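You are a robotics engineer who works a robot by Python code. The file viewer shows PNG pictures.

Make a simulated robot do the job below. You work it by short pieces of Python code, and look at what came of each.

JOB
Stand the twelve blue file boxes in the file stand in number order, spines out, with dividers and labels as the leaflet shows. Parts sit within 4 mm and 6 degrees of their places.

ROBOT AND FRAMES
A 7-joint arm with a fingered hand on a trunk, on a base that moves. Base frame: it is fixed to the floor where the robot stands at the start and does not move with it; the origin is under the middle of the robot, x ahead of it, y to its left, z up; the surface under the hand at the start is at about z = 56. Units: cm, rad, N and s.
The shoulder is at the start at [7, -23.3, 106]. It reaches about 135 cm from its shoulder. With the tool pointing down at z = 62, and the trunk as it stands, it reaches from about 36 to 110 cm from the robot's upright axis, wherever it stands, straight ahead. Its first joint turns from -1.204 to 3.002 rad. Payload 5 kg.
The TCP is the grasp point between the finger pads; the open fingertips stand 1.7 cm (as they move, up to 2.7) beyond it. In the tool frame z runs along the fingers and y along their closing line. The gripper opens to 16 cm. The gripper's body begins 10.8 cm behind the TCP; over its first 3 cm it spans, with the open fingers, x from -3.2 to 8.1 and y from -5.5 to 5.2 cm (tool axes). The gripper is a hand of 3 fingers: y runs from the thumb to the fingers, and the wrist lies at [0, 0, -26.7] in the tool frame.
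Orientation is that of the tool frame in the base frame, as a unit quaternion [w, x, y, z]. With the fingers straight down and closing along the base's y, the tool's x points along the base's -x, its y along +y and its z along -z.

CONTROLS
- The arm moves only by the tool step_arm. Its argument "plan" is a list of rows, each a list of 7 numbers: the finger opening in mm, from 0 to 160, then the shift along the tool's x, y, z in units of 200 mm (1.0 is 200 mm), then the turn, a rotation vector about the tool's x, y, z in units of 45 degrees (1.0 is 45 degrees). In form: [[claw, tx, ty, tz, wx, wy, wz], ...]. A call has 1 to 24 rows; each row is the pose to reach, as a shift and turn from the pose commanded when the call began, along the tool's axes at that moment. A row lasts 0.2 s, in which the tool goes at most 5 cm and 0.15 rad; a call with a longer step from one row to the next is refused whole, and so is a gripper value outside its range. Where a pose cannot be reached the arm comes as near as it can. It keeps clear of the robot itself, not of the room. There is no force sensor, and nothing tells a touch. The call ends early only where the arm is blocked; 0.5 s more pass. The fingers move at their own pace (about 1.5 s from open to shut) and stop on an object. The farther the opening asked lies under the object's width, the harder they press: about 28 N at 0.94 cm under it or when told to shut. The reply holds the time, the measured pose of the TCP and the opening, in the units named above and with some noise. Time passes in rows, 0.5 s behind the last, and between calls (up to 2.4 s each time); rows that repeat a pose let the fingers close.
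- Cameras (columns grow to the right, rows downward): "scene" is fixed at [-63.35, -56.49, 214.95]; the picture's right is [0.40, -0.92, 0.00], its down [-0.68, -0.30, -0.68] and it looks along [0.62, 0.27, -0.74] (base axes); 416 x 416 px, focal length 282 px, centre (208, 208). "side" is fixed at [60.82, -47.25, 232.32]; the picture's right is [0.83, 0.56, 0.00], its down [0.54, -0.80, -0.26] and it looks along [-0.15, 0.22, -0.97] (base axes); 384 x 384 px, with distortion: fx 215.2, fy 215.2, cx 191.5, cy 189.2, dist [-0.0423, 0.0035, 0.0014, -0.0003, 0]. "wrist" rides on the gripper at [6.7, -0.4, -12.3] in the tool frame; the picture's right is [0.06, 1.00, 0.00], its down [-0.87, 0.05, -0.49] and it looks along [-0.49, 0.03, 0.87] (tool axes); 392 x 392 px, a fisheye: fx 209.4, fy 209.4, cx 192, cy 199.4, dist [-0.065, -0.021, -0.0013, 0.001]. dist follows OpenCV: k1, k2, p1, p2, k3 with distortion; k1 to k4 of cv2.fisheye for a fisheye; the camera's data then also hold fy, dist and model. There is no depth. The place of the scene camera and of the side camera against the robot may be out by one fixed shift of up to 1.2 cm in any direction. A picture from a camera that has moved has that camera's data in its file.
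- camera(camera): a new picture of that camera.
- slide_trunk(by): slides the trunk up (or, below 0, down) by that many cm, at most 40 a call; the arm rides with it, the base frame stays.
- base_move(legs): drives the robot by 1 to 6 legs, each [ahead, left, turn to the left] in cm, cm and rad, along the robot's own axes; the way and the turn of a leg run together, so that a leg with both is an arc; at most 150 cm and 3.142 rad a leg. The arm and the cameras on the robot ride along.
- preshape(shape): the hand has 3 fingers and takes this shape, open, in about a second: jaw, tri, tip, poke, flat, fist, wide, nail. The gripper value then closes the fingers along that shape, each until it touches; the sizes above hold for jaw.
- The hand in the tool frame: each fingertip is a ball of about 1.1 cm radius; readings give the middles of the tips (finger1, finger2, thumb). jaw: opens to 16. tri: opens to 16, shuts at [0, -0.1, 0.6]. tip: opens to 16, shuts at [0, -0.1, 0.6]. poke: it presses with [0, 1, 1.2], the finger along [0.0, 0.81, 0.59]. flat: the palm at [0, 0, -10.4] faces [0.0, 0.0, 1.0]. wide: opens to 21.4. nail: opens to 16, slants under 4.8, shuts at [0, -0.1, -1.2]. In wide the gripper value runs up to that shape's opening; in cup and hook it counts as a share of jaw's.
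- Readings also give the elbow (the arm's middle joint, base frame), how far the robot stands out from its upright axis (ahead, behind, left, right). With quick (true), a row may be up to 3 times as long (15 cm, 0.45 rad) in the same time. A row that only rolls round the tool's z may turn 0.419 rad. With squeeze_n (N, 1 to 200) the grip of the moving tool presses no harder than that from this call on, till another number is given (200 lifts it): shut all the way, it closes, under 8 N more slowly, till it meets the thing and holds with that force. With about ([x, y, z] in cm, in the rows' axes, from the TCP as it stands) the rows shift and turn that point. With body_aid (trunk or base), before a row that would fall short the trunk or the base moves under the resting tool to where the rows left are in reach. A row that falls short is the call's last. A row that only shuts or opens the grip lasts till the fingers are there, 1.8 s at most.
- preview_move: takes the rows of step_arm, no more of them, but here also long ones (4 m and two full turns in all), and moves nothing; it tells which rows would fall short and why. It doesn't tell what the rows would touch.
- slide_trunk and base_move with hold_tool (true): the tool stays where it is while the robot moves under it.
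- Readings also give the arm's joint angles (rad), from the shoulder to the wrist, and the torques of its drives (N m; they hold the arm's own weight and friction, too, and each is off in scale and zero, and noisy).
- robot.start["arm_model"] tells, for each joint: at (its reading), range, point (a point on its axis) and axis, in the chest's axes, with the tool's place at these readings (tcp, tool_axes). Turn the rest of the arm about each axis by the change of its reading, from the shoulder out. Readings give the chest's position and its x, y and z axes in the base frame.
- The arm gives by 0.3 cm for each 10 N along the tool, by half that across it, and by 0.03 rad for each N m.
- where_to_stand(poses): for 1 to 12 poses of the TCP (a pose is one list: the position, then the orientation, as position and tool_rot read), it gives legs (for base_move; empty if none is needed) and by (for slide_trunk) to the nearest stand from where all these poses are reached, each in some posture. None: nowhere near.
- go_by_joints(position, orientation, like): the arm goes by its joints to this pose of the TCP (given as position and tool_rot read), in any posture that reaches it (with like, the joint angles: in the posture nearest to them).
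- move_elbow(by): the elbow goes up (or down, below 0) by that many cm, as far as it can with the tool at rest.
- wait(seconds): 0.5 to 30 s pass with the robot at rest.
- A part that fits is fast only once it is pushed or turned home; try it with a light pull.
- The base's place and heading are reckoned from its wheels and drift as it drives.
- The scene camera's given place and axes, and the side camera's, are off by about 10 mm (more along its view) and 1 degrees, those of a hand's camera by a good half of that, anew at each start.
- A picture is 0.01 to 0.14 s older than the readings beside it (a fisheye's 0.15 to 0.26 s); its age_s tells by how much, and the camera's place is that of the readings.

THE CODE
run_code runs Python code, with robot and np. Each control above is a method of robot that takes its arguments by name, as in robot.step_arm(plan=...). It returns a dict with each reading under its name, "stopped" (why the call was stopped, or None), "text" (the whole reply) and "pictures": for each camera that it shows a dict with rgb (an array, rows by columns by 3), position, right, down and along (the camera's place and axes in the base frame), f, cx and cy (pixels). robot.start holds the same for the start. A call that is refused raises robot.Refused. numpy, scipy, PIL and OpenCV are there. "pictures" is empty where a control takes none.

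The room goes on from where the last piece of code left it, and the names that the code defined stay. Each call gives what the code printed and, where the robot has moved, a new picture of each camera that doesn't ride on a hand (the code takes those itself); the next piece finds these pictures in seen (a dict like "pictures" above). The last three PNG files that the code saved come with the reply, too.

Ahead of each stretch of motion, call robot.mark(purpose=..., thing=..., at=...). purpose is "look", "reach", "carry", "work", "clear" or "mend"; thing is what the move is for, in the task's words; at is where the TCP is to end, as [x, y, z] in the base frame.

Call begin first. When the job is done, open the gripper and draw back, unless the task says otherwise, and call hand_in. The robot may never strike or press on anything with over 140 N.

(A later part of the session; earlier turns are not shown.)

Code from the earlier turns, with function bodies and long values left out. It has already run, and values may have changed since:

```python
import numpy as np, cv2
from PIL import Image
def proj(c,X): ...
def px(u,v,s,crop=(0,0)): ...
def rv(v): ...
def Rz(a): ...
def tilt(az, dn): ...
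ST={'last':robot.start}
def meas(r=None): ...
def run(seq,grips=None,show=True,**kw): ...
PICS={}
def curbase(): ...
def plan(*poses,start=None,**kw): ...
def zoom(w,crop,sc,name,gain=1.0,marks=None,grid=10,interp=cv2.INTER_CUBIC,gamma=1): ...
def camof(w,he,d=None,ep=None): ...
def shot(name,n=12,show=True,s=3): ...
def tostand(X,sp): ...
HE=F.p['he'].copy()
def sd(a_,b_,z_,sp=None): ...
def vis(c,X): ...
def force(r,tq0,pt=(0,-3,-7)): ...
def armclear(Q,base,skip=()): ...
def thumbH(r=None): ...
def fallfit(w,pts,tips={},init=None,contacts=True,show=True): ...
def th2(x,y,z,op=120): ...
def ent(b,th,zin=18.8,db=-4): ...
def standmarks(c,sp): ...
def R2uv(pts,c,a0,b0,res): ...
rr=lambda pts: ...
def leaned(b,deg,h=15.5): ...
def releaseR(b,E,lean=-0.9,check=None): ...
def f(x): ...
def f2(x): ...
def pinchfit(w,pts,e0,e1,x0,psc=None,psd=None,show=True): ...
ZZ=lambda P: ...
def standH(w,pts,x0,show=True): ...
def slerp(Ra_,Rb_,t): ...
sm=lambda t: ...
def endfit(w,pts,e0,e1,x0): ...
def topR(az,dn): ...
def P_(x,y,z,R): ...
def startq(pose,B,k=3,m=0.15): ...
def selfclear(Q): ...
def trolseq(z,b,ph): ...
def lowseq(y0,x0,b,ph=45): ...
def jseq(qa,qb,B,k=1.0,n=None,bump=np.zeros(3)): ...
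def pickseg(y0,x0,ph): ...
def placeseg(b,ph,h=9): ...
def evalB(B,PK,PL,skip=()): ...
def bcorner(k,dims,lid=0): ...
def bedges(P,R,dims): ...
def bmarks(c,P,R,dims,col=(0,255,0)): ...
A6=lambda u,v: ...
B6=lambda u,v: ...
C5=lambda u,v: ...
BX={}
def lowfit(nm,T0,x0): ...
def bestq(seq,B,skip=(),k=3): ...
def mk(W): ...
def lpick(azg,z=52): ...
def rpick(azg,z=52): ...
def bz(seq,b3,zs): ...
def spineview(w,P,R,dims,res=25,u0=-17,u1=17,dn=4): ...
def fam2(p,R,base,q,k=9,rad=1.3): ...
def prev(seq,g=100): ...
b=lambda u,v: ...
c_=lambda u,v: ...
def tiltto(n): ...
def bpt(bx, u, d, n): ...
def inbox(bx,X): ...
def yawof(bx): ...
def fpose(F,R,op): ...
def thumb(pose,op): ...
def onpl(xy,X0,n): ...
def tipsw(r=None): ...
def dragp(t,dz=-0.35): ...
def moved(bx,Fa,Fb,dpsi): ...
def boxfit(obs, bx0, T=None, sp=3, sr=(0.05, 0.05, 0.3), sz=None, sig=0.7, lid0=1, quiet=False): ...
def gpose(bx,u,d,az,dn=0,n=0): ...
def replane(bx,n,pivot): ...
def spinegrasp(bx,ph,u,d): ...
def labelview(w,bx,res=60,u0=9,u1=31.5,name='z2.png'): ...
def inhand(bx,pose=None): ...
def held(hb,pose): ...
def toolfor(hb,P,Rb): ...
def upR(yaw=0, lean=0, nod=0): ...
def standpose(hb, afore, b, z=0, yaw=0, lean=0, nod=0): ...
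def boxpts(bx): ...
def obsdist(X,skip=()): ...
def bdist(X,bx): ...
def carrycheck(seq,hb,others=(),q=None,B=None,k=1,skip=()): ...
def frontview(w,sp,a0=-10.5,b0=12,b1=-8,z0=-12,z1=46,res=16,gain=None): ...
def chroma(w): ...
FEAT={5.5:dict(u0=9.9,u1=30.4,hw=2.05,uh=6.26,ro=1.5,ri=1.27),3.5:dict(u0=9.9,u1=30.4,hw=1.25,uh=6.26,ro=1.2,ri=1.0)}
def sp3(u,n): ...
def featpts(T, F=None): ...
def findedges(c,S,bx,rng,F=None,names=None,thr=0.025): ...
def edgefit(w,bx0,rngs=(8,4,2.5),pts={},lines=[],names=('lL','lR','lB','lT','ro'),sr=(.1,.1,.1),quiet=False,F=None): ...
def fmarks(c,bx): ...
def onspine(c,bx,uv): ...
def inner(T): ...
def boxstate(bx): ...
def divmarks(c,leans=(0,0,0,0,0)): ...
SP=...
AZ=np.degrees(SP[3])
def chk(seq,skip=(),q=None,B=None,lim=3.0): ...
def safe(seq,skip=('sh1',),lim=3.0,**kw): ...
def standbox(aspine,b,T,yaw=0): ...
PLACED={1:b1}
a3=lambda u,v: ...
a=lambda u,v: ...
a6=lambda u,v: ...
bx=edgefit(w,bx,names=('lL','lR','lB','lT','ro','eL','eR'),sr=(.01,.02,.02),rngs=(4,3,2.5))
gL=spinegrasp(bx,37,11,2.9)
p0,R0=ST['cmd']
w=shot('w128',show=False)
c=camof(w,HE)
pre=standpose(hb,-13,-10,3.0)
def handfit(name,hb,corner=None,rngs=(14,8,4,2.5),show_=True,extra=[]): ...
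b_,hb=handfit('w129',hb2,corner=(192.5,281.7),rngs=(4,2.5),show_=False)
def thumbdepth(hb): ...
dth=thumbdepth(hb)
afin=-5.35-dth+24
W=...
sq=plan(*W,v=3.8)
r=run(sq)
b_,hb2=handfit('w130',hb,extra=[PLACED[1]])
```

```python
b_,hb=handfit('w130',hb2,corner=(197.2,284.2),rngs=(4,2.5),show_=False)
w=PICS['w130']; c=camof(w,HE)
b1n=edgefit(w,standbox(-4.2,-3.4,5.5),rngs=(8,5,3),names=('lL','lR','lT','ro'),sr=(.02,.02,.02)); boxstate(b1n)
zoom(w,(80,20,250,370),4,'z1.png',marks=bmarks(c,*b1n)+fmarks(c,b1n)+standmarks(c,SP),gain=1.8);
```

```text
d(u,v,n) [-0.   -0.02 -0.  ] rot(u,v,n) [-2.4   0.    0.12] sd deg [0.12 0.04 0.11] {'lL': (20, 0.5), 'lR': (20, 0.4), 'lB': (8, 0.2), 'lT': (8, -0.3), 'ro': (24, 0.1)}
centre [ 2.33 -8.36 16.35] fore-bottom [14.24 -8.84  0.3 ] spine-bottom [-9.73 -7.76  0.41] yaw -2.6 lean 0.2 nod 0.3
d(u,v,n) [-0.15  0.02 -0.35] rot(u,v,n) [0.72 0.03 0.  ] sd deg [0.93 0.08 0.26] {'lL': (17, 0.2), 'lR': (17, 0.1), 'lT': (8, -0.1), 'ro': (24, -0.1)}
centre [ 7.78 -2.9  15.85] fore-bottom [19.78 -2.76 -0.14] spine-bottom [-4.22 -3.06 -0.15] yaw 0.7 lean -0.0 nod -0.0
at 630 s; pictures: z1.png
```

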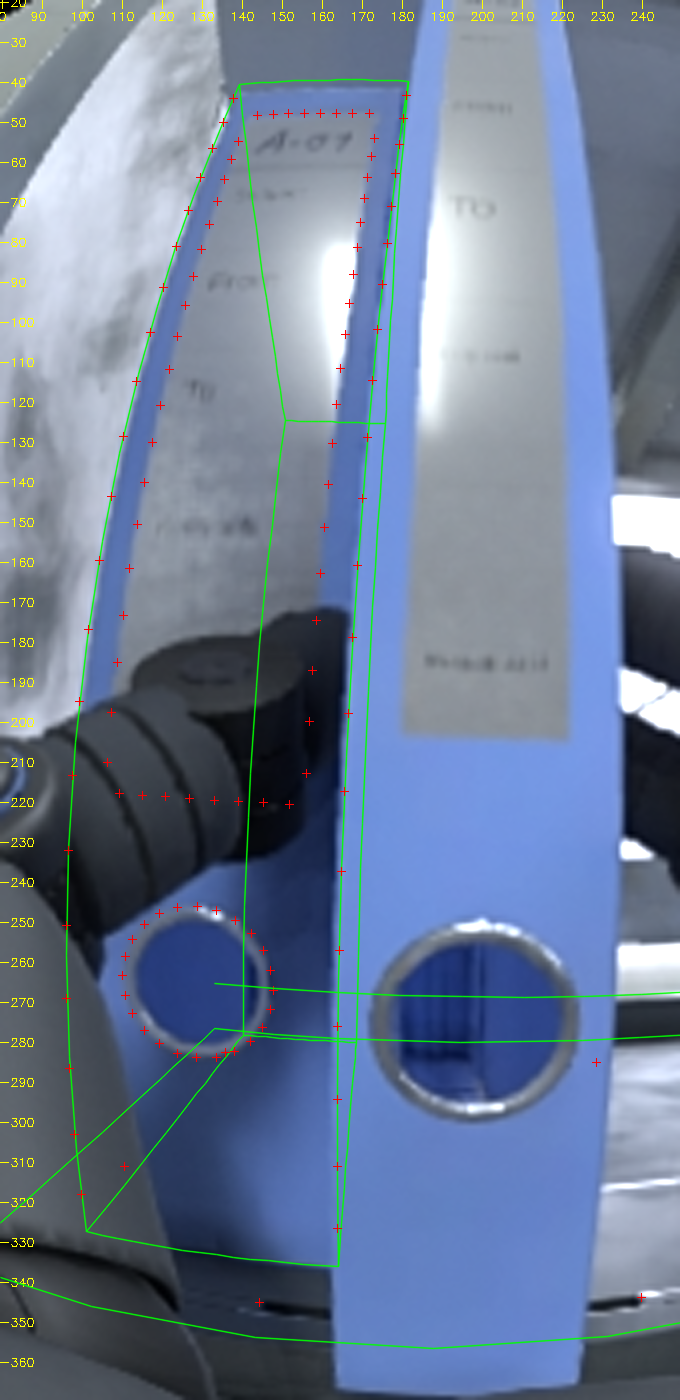

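```python
PLACED[1]=b1n; dth=thumbdepth(hb); err=meas()[0]-ST['cmd'][0]
def spinepose(hb,aspine,b,z=0,yaw=0,lean=0,nod=0):
    Rb=upR(yaw,lean,nod); return toolfor(hb,sd(aspine,b,z,SP)-Rb@np.array([-16,12,0]),Rb)
dn=spinepose(hb,-5.4-dth,-7.98,0.0,yaw=-1.2); dn=(dn[0]-err,dn[1]); sq=plan(dn,v=0.8); safe(sq)
r=run(sq,show=False); print(tostand(tipsw(),SP)); r=run([dn],[58]); 
up=(sd(-6.9,-8.3,25.5,SP),slerp(dn[1],tilt(AZ,-36),1)); sq=plan((dn[0]+[-0.7,0,2.5],dn[1]),up); safe(sq)
robot.mark(purpose='look',thing='number of the narrow file box',at=[float(x) for x in up[0]])
r=run(sq)
w=shot('w131',n=20,show=False); c=camof(w,HE)
b2=edgefit(w,standbox(-8.5,-8,3.5,-3),rngs=(14,7,4,2.5),names=('lL','lR','lT','eR'),sr=(.05,.02,.02)); boxstate(b2)
zoom(w,(90,60,300,300),5,'z1.png',gain=1.5); labelview(w,b2,res=110,u0=24);
```

```text
{'ok': True, 'q': array([0.94, 0.21, 0.03, 0.99, 0.61, 0.35, 1.41]), 'm': 0.6, 'cl': (7.6, 'postL', 1)}
[[ -6.38 -10.5   12.52]
 [ -4.48 -10.56  10.2 ]
 [ -5.51  -5.5   11.25]]
t 633.1 stop None pos [79.93, 54.64, 103.08] open 5.84 q [0.922, 0.211, 0.017, 1.042, 0.621, 0.321, 1.396] elbow [21.56, 23.77, 69.61] base [-38.25, 2.42, 0.922] chest [-37.46, 2.58, 99.92]
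  err [-0.07 -0.12  0.01] [-0.09  0.   -0.11]
{'ok': True, 'q': array([1.04, 0.22, 0.01, 1.14, 0.58, 0.07, 1.28]), 'm': 0.61, 'cl': (7.8, 'postL', 0)}
t 634.6 stop None pos [78.97, 54.58, 117.84] open 5.81 q [1.031, 0.223, -0.009, 1.173, 0.6, 0.042, 1.272] elbow [24.54, 25.69, 75.25] base [-38.26, 2.41, 0.922] chest [-37.51, 2.54, 100.17]
  err [0.06 0.08 0.15] [-0.12  0.05  0.01]
d(u,v,n) [-0.34  0.16 -0.52] rot(u,v,n) [-0.32  0.09  0.31] sd deg [2.2  0.08 0.68] {'lL': (15, 0.1), 'lR': (15, 0.1), 'lT': (8, 0.0), 'eR': (5, 0.4)}
centre [ 3.32 -8.16 15.73] fore-bottom [15.38 -8.88 -0.21] spine-bottom [-8.58 -7.49 -0.34] yaw -3.3 lean -0.1 nod -0.3
at 635 s; pictures: scene, side, z1.png, z2.png
```

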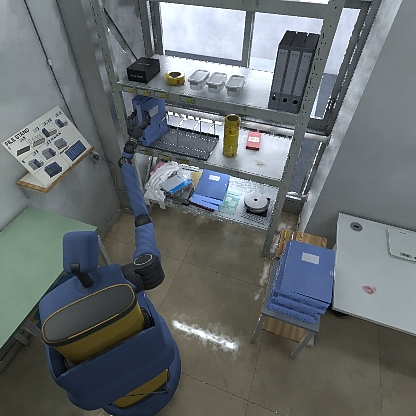

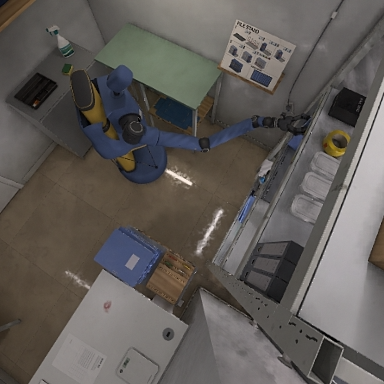

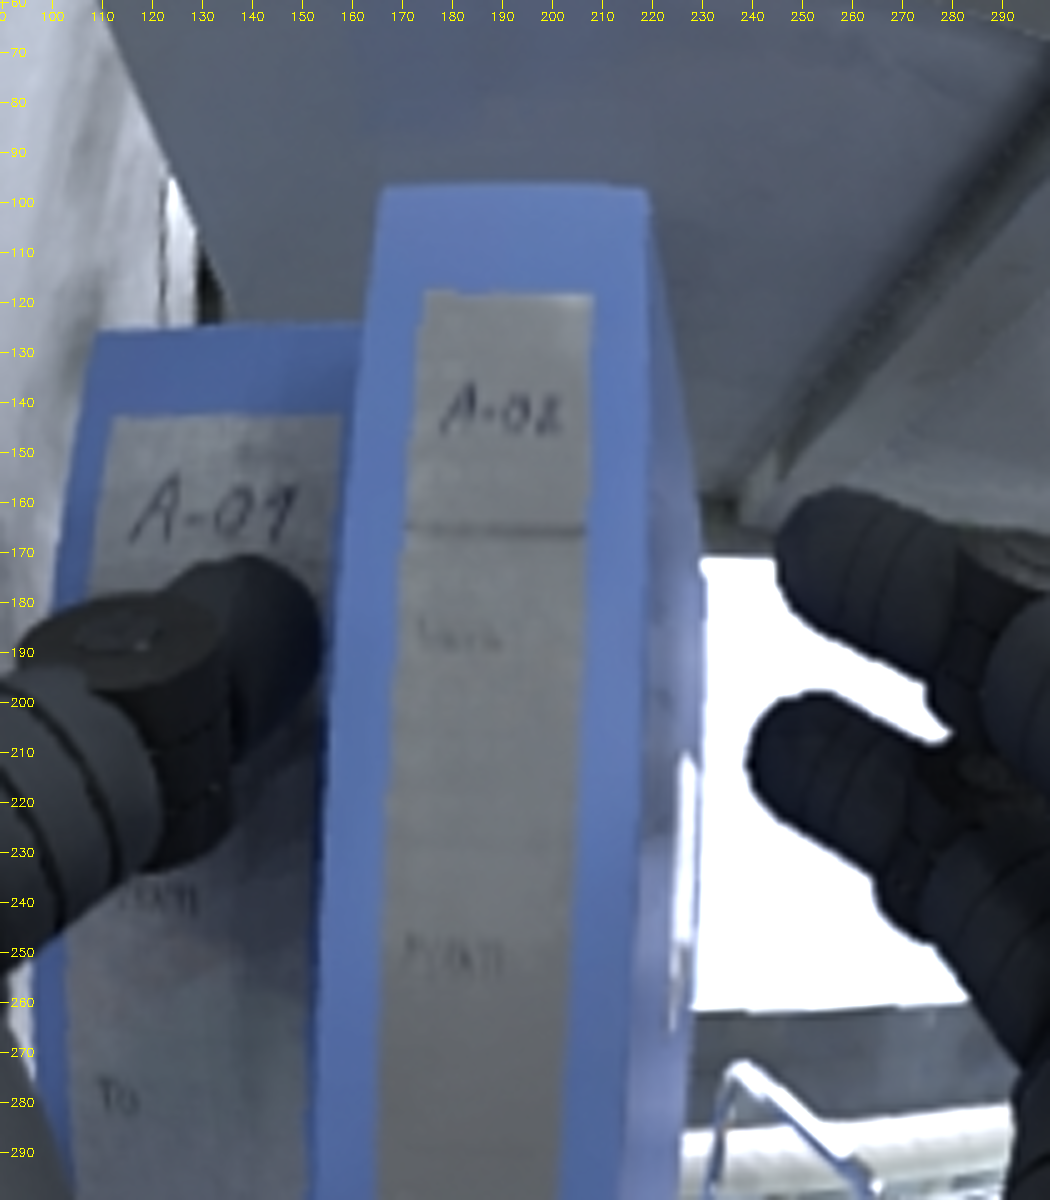

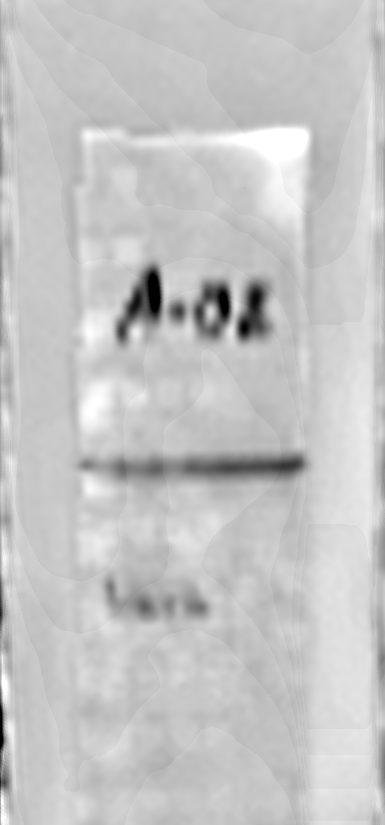

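```python
g=np.asarray(w['rgb']).mean(2)[132:153,172:208]; g=cv2.resize(g,None,fx=24,fy=24,interpolation=cv2.INTER_LANCZOS4); lo,hi=g.min(),np.percentile(g,70)
Image.fromarray(np.clip((g-lo)/(hi-lo)*255,0,255).astype(np.uint8)).save('z1.png')
def lidedge(bx,ang):
    T=bx[2][2]; a_=np.radians(ang); return np.linspace([-16,12-24*np.cos(a_),T/2+24*np.sin(a_)],[15.7,12-24*np.cos(a_),T/2+24*np.sin(a_)],20)@bx[1].T+bx[0]
zoom(w,(130,140,330,380),5,'z2.png',gain=1.3,marks=divmarks(c,(0,3,3,3,-3))+[(vis(c,lidedge(b2,an)),(0,255,0),1) for an in (10,13)]+standmarks(c,SP))
print([tostand(lidedge(b2,an)[0],SP) for an in (10,13)])
```

```text
[array([[ 14.67, -14.77,  -0.2 ]]), array([[ 14.35, -15.99,  -0.2 ]])]
at 635 s; pictures: z1.png, z2.png
```

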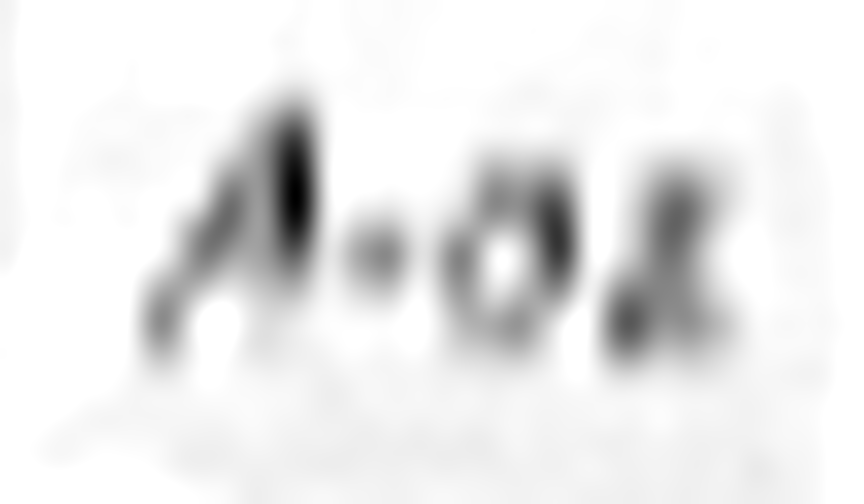

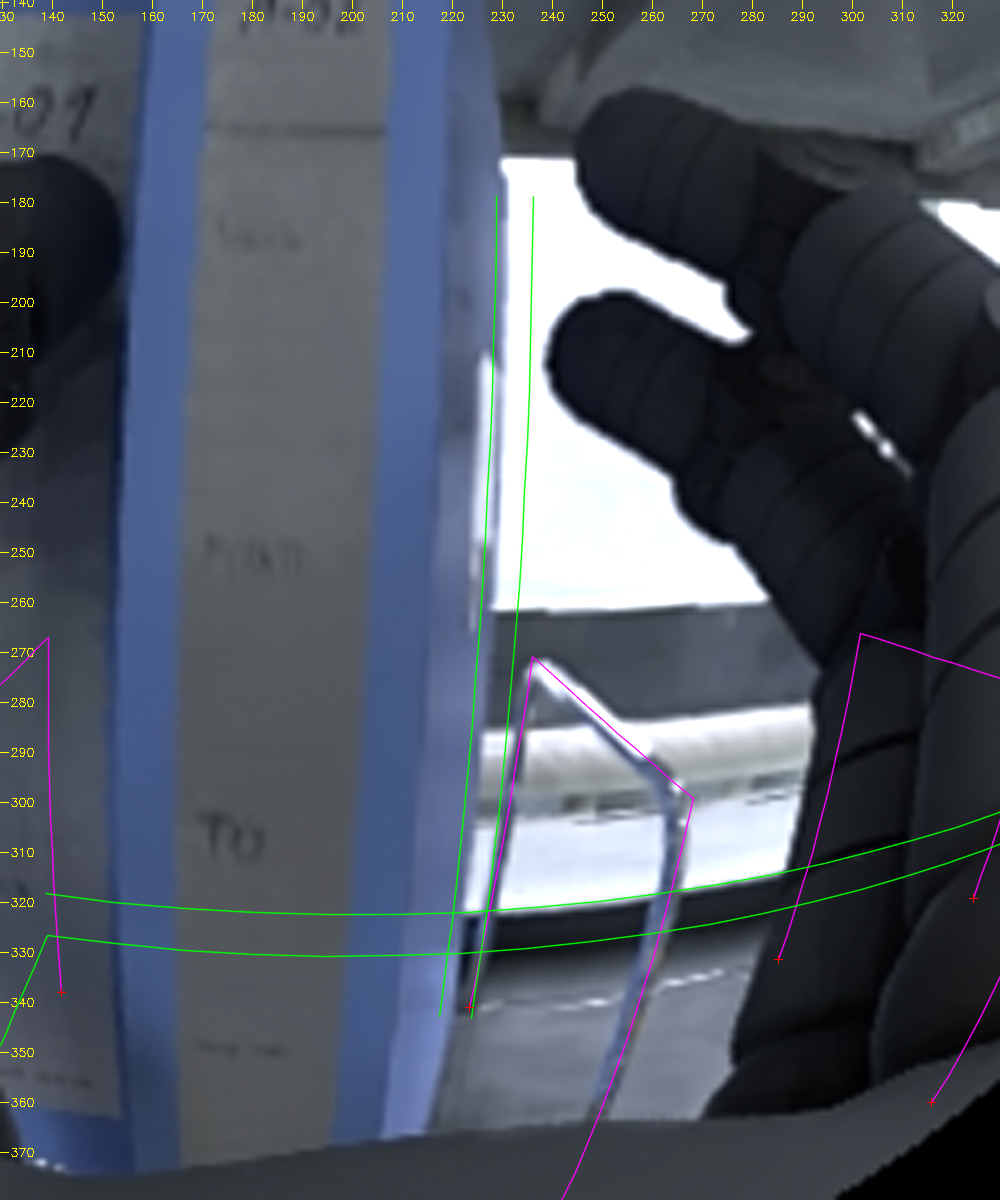

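```python
Rp=tilt(AZ,-36); LF=np.array([-1.5,1.55,0.6])
def lfpose(a_,b_,z_,R=None): R=Rp if R is None else R; return (sd(a_,b_,z_,SP)-R@LF,R)
s1=plan((sd(-11.2,-7.9,23.5,SP),Rp),lfpose(-10.5,-8.2,15,),lfpose(-10.1,-8.2,10.8)); safe(s1)
robot.mark(purpose='work',thing='file box A-02 (push it home)',at=[float(x) for x in lfpose(-5.2,-8.7,10.5)[0]])
print([tostand(p_[0],SP)[0].round(1).tolist() for p_ in s1])
r=run(s1,[58,58]+[8]*(len(s1)-2),show=False); print(r['opening'],tostand(tipsw(),SP)); err=meas()[0]-ST['cmd'][0]; LF=np.array(r['fingertips'][1])
p2=lfpose(-5.25,-8.75,10.5); p2=(p2[0]-err,p2[1]); sq=plan(p2,v=1.4); safe(sq); tq0=np.array(r['joint torques'])
r=run(sq); print(tostand(tipsw(),SP),force(r,tq0,LF))
w=shot('w132',show=False); c=camof(w,HE)
b2=edgefit(w,standbox(-4.25,-8,3.5,-2),rngs=(10,6,4,2.5),names=('lL','lR','lT','ro'),sr=(.03,.02,.02)); boxstate(b2)
b1n=edgefit(w,PLACED[1],rngs=(5,3),names=('lL','lR','lT','ro'),sr=(.02,.02,.02)); boxstate(b1n)
zoom(w,(60,20,330,370),3.5,'z1.png',marks=bmarks(c,*b2)+standmarks(c,SP)+divmarks(c,(0,3,3,3,-3)),gain=1.5);
```

```text
{'ok': True, 'q': array([ 0.86,  0.18, -0.03,  1.2 ,  0.67,  0.16,  1.34]), 'm': 0.58, 'cl': (9.7, 'postL', 0)}
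[[-8.7, -8.2, 25.1], [-11.4, -7.8, 22.9], [-11.8, -7.1, 19.2], [-11.9, -6.6, 15.5], [-11.7, -6.6, 12.9], [-11.5, -6.6, 11.7]]
0.87 [[-11.91  -8.11  13.19]
 [-10.1   -8.42  10.72]
 [-10.98  -5.33  11.83]]
{'ok': True, 'q': array([0.93, 0.2 , 0.01, 1.06, 0.63, 0.23, 1.38]), 'm': 0.58, 'cl': (7.5, 'postL', 4)}
t 637.6 stop None pos [78.92, 55.69, 103.65] open 0.71 q [0.913, 0.194, 0.014, 1.107, 0.625, 0.208, 1.356] elbow [21.05, 24.27, 69.68] base [-38.26, 2.42, 0.922] chest [-37.57, 2.48, 100.1]
  err [-0.18 -0.15  0.02] [-0.07 -0.1  -0.14]
[[-7.11 -8.61 13.1 ]
 [-5.45 -8.53 10.62]
 [-6.47 -5.45 11.75]] (array([ 1.6, -0.4,  0.8]), array([ 0.5,  1.9, -0.2,  0.4,  0.1, -0.4,  0.2]))
d(u,v,n) [-0.08 -0.09 -0.33] rot(u,v,n) [-1.8   0.09 -0.98] sd deg [2.24 0.06 0.28] {'lL': (19, 0.3), 'lR': (16, 0.4), 'lT': (8, -0.1), 'ro': (24, -0.0)}
centre [ 7.93 -8.47 15.71] fore-bottom [19.63 -9.27 -0.49] spine-bottom [-4.32 -7.68 -0.08] yaw -3.8 lean -0.0 nod 1.0
d(u,v,n) [-0.02 -0.12 -0.08] rot(u,v,n) [ 0.12 -0.09  0.31] sd deg [0.84 0.08 0.26] {'lL': (17, 0.1), 'lR': (15, 0.2), 'lT': (8, -0.0), 'ro': (24, -0.1)}
centre [ 7.86 -2.8  15.9 ] fore-bottom [19.95 -2.61 -0.04] spine-bottom [-4.05 -2.96 -0.17] yaw 0.8 lean 0.1 nod -0.3
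at 638 s; pictures: scene, side, z1.png
```

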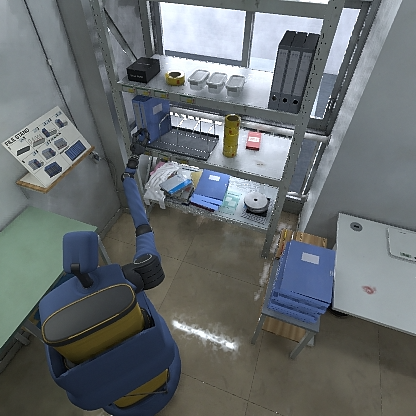

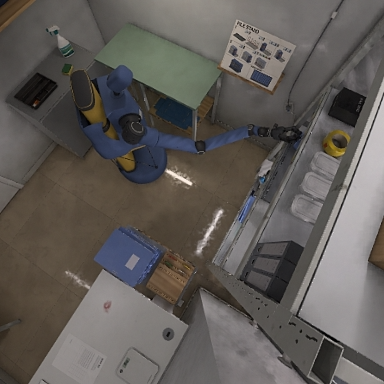

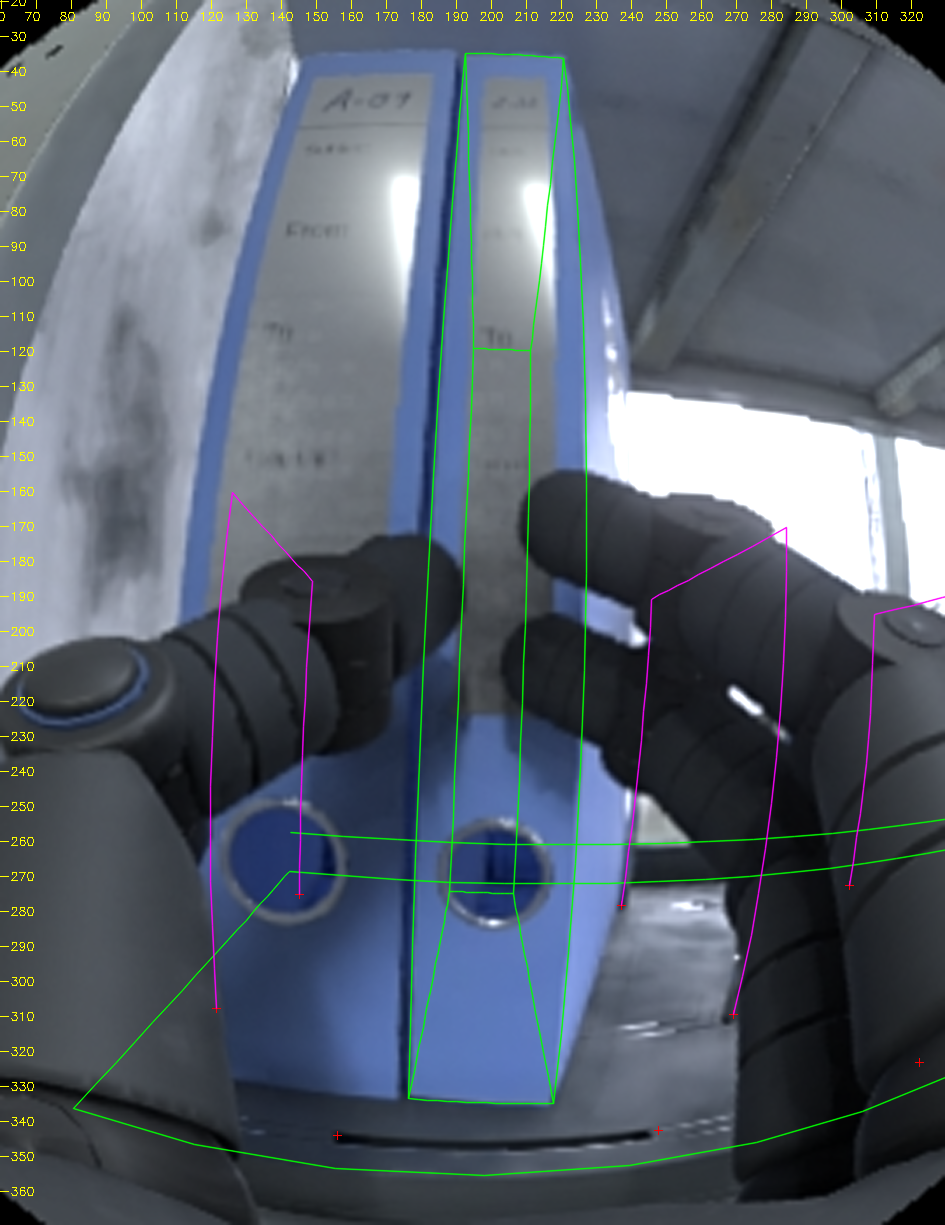

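```python
PLACED[1]=b1n; PLACED[2]=standbox(-4.3,-7.7,3.5,-8)
bx=BX['RT']; nL=bx[1][:,2]; T_=tiltto(nL); OP=100
R0=T_@topR(-4,40); F0=bpt(bx,5.6,5.0,0.9); p0=fpose(F0,R0,OP); print(p0[0],thumb(p0,OP),inbox(bx,thumb(p0,OP)),inbox(BX['RB'],thumb(p0,OP)))
hov=fpose(F0+2.0*nL+[-2.5,0,0.5],R0,OP); c0=ST['cmd']
W=[(c0[0]+Rz(SP[3])@[-9,-2,0],c0[1]),P_(64,40,94,slerp(c0[1],R0,.25)),P_(64,24,74,slerp(c0[1],R0,.7)),hov]
sq=plan(*W); o=safe(sq,skip=('sh1',)); print(len(sq),[obsdist(p_[0]+np.array([[1.5,6.5,.6],[-1.5,6.5,.6],[0,-6.5,.6],[0,7,-5],[0,-7,-5],[8,0,-12]])@p_[1].T)[0] for p_ in sq]); print(o['Q'][-1],armclear(o['Q'],curbase())[0].round())
```

```text
[81.46 14.29 52.3 ] [77.79 15.05 47.33] [-2.2  3.1 -8.6] [-2.1  5.5 -3.1]
{'ok': True, 'q': array([ 0.26,  0.52,  0.36,  1.55,  0.08, -1.24,  0.59]), 'm': 0.47, 'cl': (9.1, 'postL', 0)}
20 [3.8, 5.1, 9.0, 11.8, 11.7, 11.6, 11.2, 11.1, 11.1, 11.0, 11.0, 10.8, 10.9, 11.4, 12.3, 13.7, 14.3, 13.5, 10.9, 9.6]
[ 0.26  0.52  0.36  1.55  0.08 -1.24  0.59] [ 5.  9. 13. 16. 18. 20. 21. 21. 22. 22. 22. 22. 22. 21. 20. 18. 17. 16. 15. 16.]
at 638 s; pictures: none, as the robot has not moved
```

```python
robot.mark(purpose='reach',thing='file box on top of the right pile',at=[float(x) for x in p0[0]])
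r=run(sq,[8]*3+[OP]*(len(sq)-3)); tq0=np.array(r['joint torques'])
w=shot('w133',show=False); c=camof(w,HE)
zoom(w,(40,0,340,330),4,'z1.png',marks=bmarks(c,*BX['RT'])+bmarks(c,*BX['RB'],col=(255,255,0)),gain=1.3); print(inbox(bx,tipsw()))
```

```text
t 642.6 stop None pos [78.92, 13.95, 54.96] open 9.86 q [0.237, 0.538, 0.356, 1.592, 0.058, -1.267, 0.632] elbow [17.4, -12.4, 54.87] base [-38.25, 2.42, 0.922] chest [-37.42, 2.26, 100.07]
  err [-0.09 -0.14  0.17] [ 0.06  0.04 -0.11]
[[ 3.3  3.2  3.3]
 [ 2.7  6.1  3.3]
 [-4.8  2.7 -5.9]]
at 643 s; pictures: scene, side, z1.png
```

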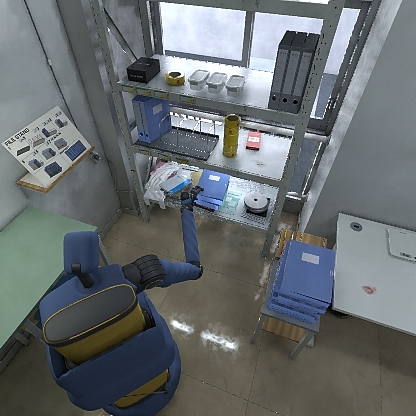

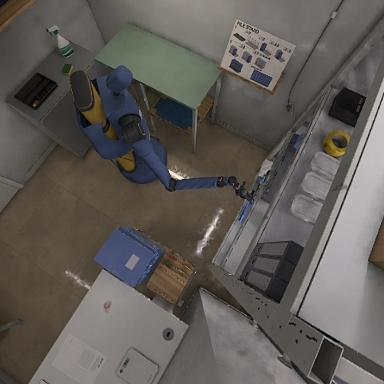

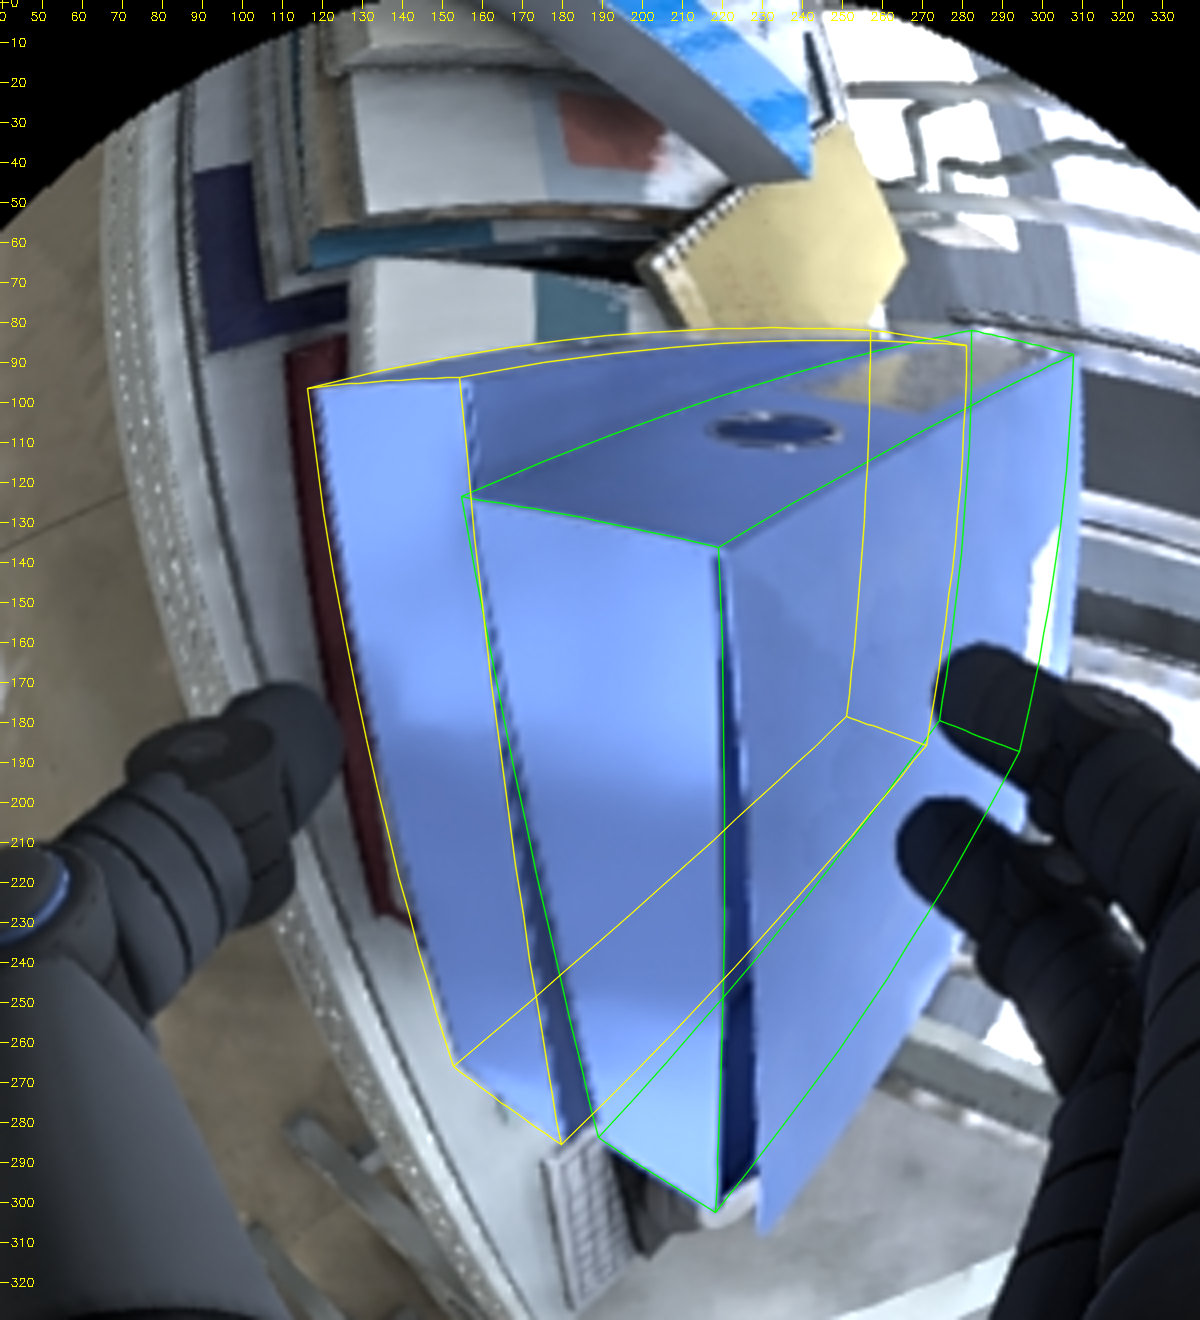

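```python
R1=T_@topR(5,38); F1=onpl(F0[:2]+[-7.3,-0.6],F0,nL)
def dragp(t,dz=-0.38): return fpose(F0*(1-t)+F1*t+dz*nL,slerp(R0,R1,t),OP)
sq=[fpose(F0+1.1*nL+[-0.6,0,0],R0,OP),dragp(0,0.15),dragp(0),dragp(0.03)]+[dragp(t) for t in (0.12,0.26,0.42,0.58,0.74,0.88,0.97,1)]; safe(sq,skip=('sh0',))
robot.mark(purpose='work',thing='file box on top of the right pile (pull its corner out)',at=[float(x) for x in sq[-1][0]])
r=run(sq); pred=moved(bx,F0,F1,9)
w=shot('w134',show=False); c=camof(w,HE)
zoom(w,(40,0,340,330),4,'z1.png',marks=bmarks(c,*pred)+bmarks(c,*BX['RB'],col=(255,255,0)),gain=1.3);
```

```text
{'ok': True, 'q': array([ 0.15,  0.42,  0.51,  1.67, -0.13, -1.13,  0.57]), 'm': 0.81, 'cl': (15.8, 'sh1', 0)}
t 645.5 stop None pos [74.4, 12.98, 52.05] open 9.55 q [0.129, 0.424, 0.504, 1.702, -0.11, -1.143, 0.574] elbow [10.37, -13.01, 50.69] base [-38.26, 2.42, 0.922] chest [-37.58, 2.29, 100.16]
  err [ 0.09 -0.09  0.24] [-0.02 -0.33 -0.21]
at 645 s; pictures: scene, side, z1.png
```

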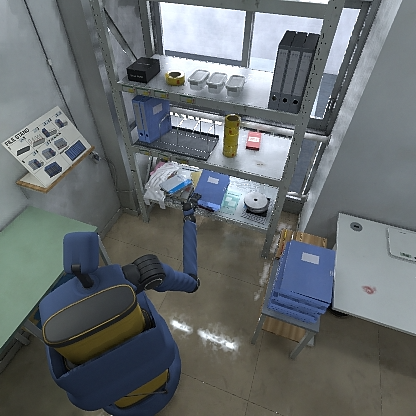

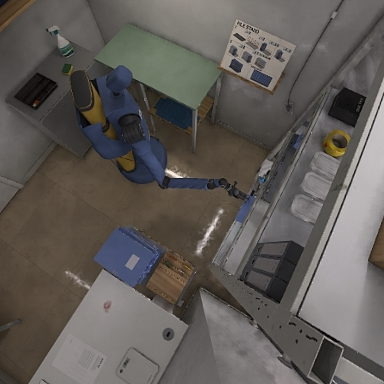

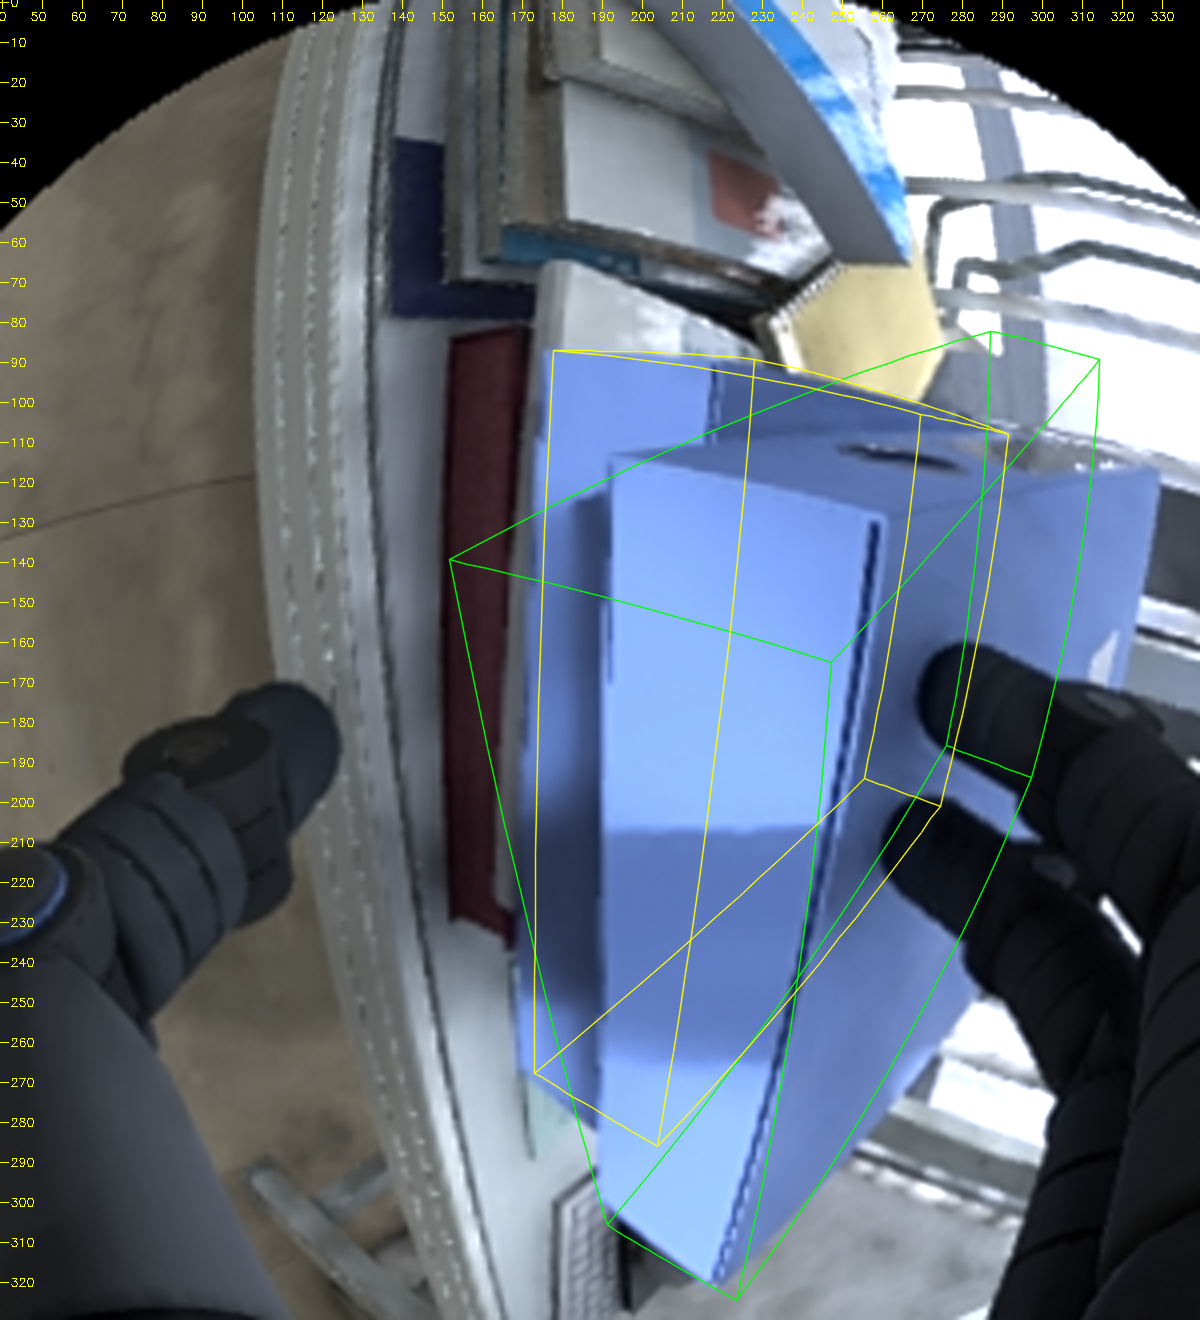

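```python
a=lambda u,v:px(u,v,4,(40,0))
b134=boxfit([(w,{'BS-':a(611,456),'BS+':a(886,516),'TS+':a(1160,468),'BF-':a(598,1200),'BF+':a(720,1283)})],BX['RT'],5.5,sr=(.08,.08,.3))
rb134=boxfit([(w,{'BS-':a(545,349),'BS+':a(722,362),'BF-':a(517,1068)})],BX['RB'],5.5,sr=(.02,.02,.1),sp=1)
print(inbox(b134,tipsw()),inbox(rb134,b134[0]+b134[1]@bcorner('BS-',b134[2])))
zoom(w,(140,70,340,330),5,'z1.png',marks=bmarks(c,*b134)+bmarks(c,*rb134,col=(255,255,0)),gain=1.2);
```

```text
c [93.5  8.2 53.5] yaw 8.2 n [-0.11 -0.12  0.99] lid 1.0 rms px 0.6 BS- [76.2 18.1 49.9]
c [96.7  9.4 46.1] yaw 1.9 n [ 0.   -0.08  1.  ] lid 1.0 rms px 0.9 BS- [80.3 21.  44.3]
[[ 2.4  3.3  1.1]
 [ 2.2  6.3  1. ]
 [-6.3  4.2 -7.3]] [-4.2  2.4  0.3]
at 645 s; pictures: z1.png
```

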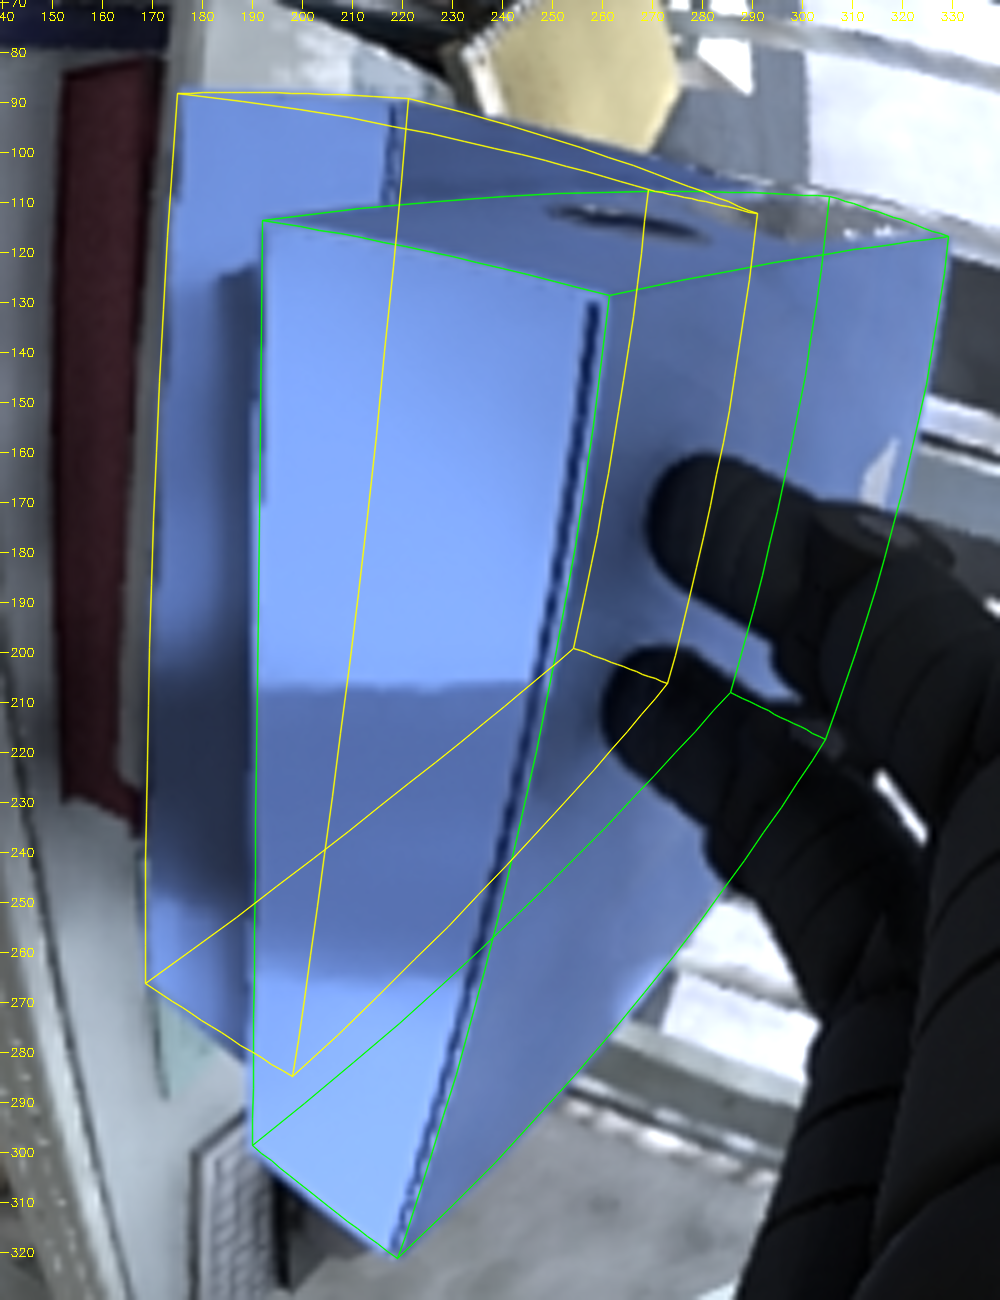

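```python
bx=replane(b134,nL,[80,15,50.3]); print(bx[0],bx[0]+bx[1]@bcorner('BS-',bx[2]))
Fc=tipsw()[:2].mean(0); m1=fpose(Fc+[-0.3,0,1.6],T_@topR(4,31),OP); gp=gpose(bx,-0.3,3.3,-6,n=0.2)
sq=plan(m1,gp,v=2.5); safe(sq,skip=('sh0',))
for p_ in sq: print(inbox(bx,p_[0]+p_[1]@[0,5.9,.6]),inbox(bx,thumb(p_,95)),inbox(BX['RB'],thumb(p_,95)))
robot.mark(purpose='reach',thing='corner of the file box on the right pile',at=[float(x) for x in gpose(bx,2,3.3,-6)[0]])
r=run(sq,[100,100,98]+[90]*(len(sq)-3))
w=shot('w135',show=False); c=camof(w,HE)
zoom(w,(40,0,340,330),4,'z1.png',marks=bmarks(c,*bx)+bmarks(c,*BX['RB'],col=(255,255,0)),gain=1.3);
```

```text
[93.81  8.35 51.73] [76.15 18.03 50.36]
{'ok': True, 'q': array([ 0.14,  0.4 ,  0.14,  1.47,  0.8 , -0.38,  0.28]), 'm': 0.66, 'cl': (21.5, 'sh1', 0)}
[1.3 4.6 1.6] [-5.5  4.1 -8.1] [-8.7  6.8 -3.2]
[0.8 4.5 2.4] [-4.7  4.  -8.1] [-7.9  6.5 -3.1]
[0.4 4.3 2.8] [-3.8  3.8 -8.3] [-7.   6.3 -3.3]
[0.1 4.1 3.1] [-2.7  3.7 -8.4] [-6.   6.1 -3.4]
[-0.1  3.7  3.3] [-1.6  3.5 -8.5] [-4.8  5.8 -3.5]
[-0.2  3.5  3.3] [-0.7  3.4 -8.5] [-4.   5.6 -3.5]
[-0.3  3.3  3.4] [-0.3  3.3 -8.5] [-3.6  5.5 -3.5]
t 647.4 stop None pos [76.05, 14.31, 52.9] open 8.92 q [0.115, 0.517, -0.009, 1.489, 0.918, -0.471, 0.368] elbow [12.62, -15.2, 52.1] base [-38.26, 2.41, 0.922] chest [-37.52, 2.23, 100.1]
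  err [ 0.19 -0.19 -0.08] [-0.01 -0.11  0.08]
at 647 s; pictures: scene, side, z1.png
```

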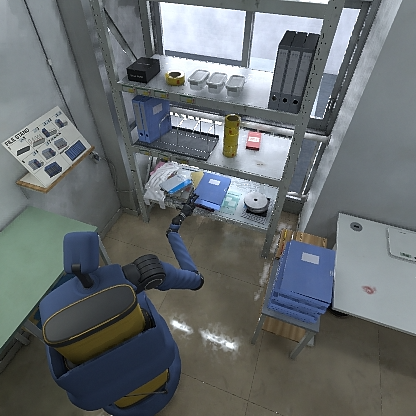

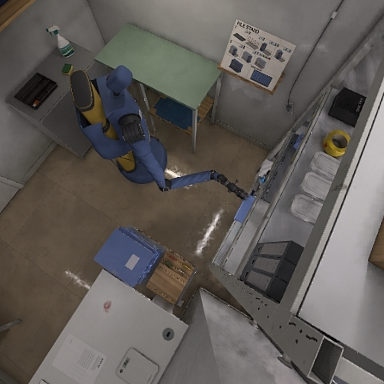

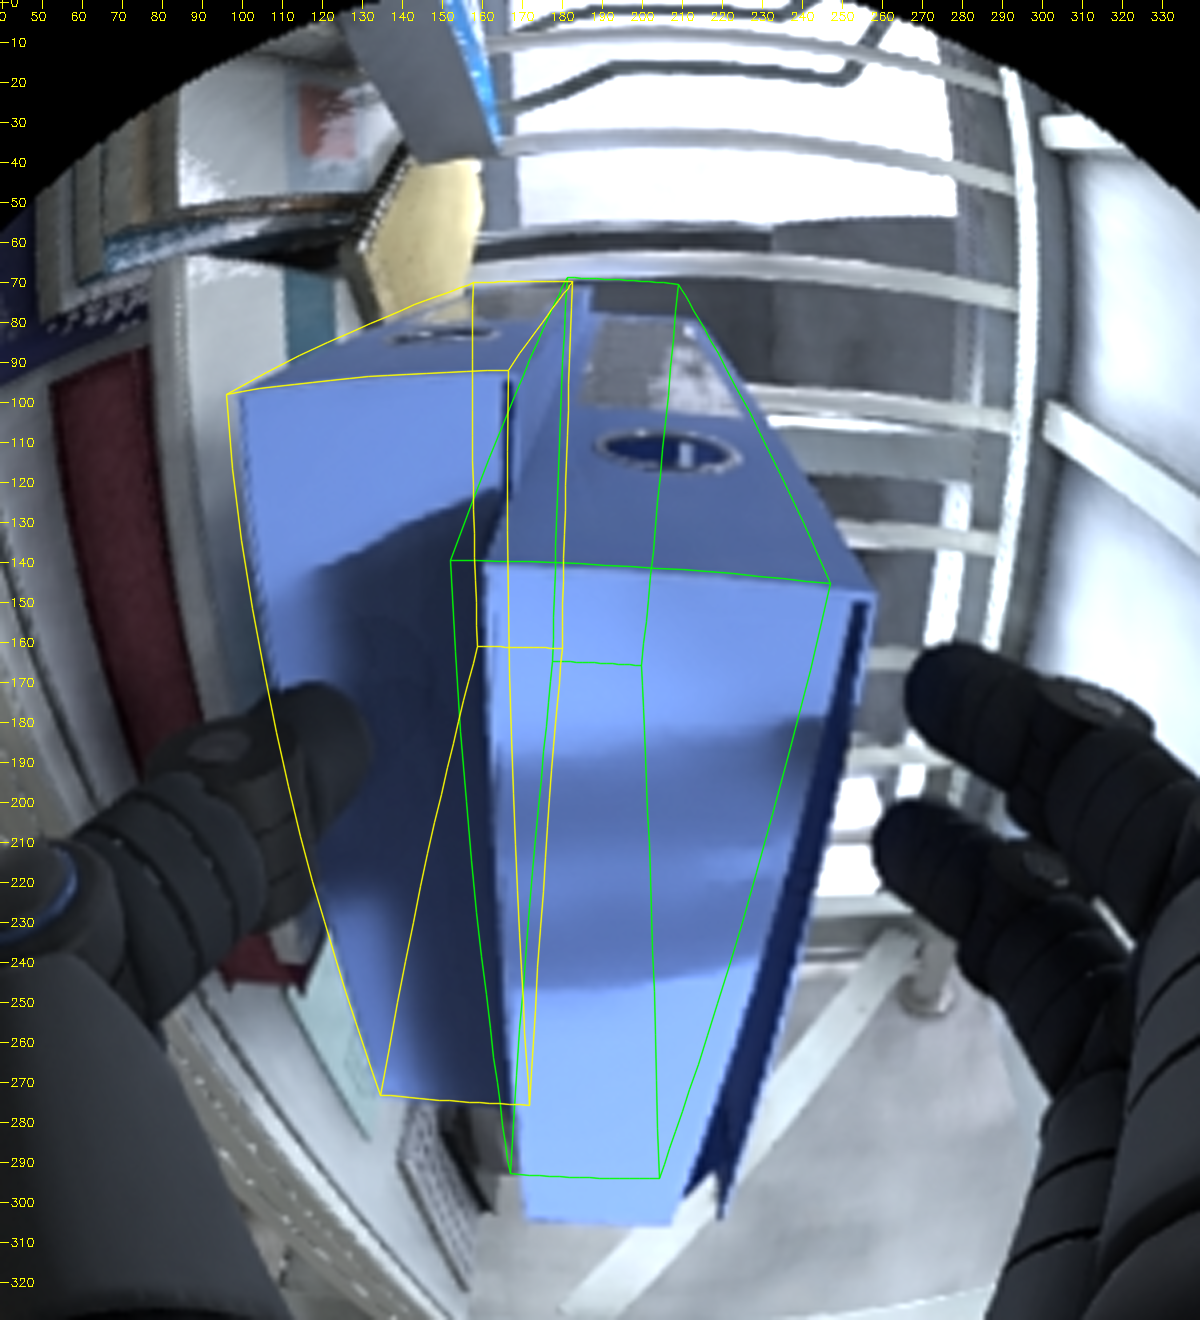

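```python
b135=boxfit([(w,{'BS-':a(482,565),'BS+':a(876,592),'TS-':a(592,312),'TS+':a(700,318),'BF-':a(523,1222),'BF+':a(672,1225)})],bx,5.5,sr=(.05,.05,.3))
rb=boxfit([(w,{'BS-':a(239,390),'BS+':a(516,374),'TS+':a(590,289),'BF-':a(383,1096)})],BX['RB'],5.5,sr=(.03,.03,.1),sp=1)
bx=b135; g1=gpose(bx,2.0,3.3,-8); print(g1[0],'thumb vs lower box',inbox(rb,thumb(g1,55)))
nL=bx[1][:,2]; G0=g1[0]+0.55*g1[1][:,2]; dpsi=34-yawof(bx); Q=rv(nL*np.radians(dpsi))
C1=onpl((86.3,9.5),bx[0],nL); G1=C1-Q@(bx[0]-G0)+[0,0,0.1]; R1=Q@g1[1]; g2=(G1-0.55*R1[:,2],R1); pred=moved(bx,G0,G1,dpsi)
print(g2[0],dpsi,[(pred[0]+pred[1]@bcorner(k,pred[2])).round(1).tolist() for k in ('BS-','BF-','TS-','TF-')],'centre over lower',inbox(rb,pred[0]),'thumb',inbox(rb,thumb(spinegrasp(pred,37,11,2.9),55)))
o=chk(plan(g1,g2)+plan(spinegrasp(pred,37,11,1),start=g2),('sh0',))
```

```text
c [92.7  7.3 52.6] yaw 4.9 n [ 0.   -0.1   0.99] lid 1.0 rms px 0.5 BS- [75.7 18.1 50.9]
c [96.7  9.5 47.2] yaw 3.2 n [ 0.   -0.09  1.  ] lid 1.0 rms px 0.2 BS- [80.  20.8 45.5]
[77.42 14.8  53.33] thumb vs lower box [-2.4  5.2 -1.1]
[69.32  8.68 52.81] 29.098675599615433 [[66.3, 10.8, 50.3], [79.8, -9.0, 48.2], [92.8, 28.6, 52.1], [106.3, 8.8, 50.0]] centre over lower [ 5.6 10.9  2.9] thumb [-3.3  5.7 -1.1]
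{'ok': True, 'q': array([ 0.3 ,  0.41, -0.04,  1.32,  1.16, -0.42,  0.2 ]), 'm': 0.31, 'cl': (15.7, 'trolley', 5)}
at 647 s; pictures: none, as the robot has not moved
```

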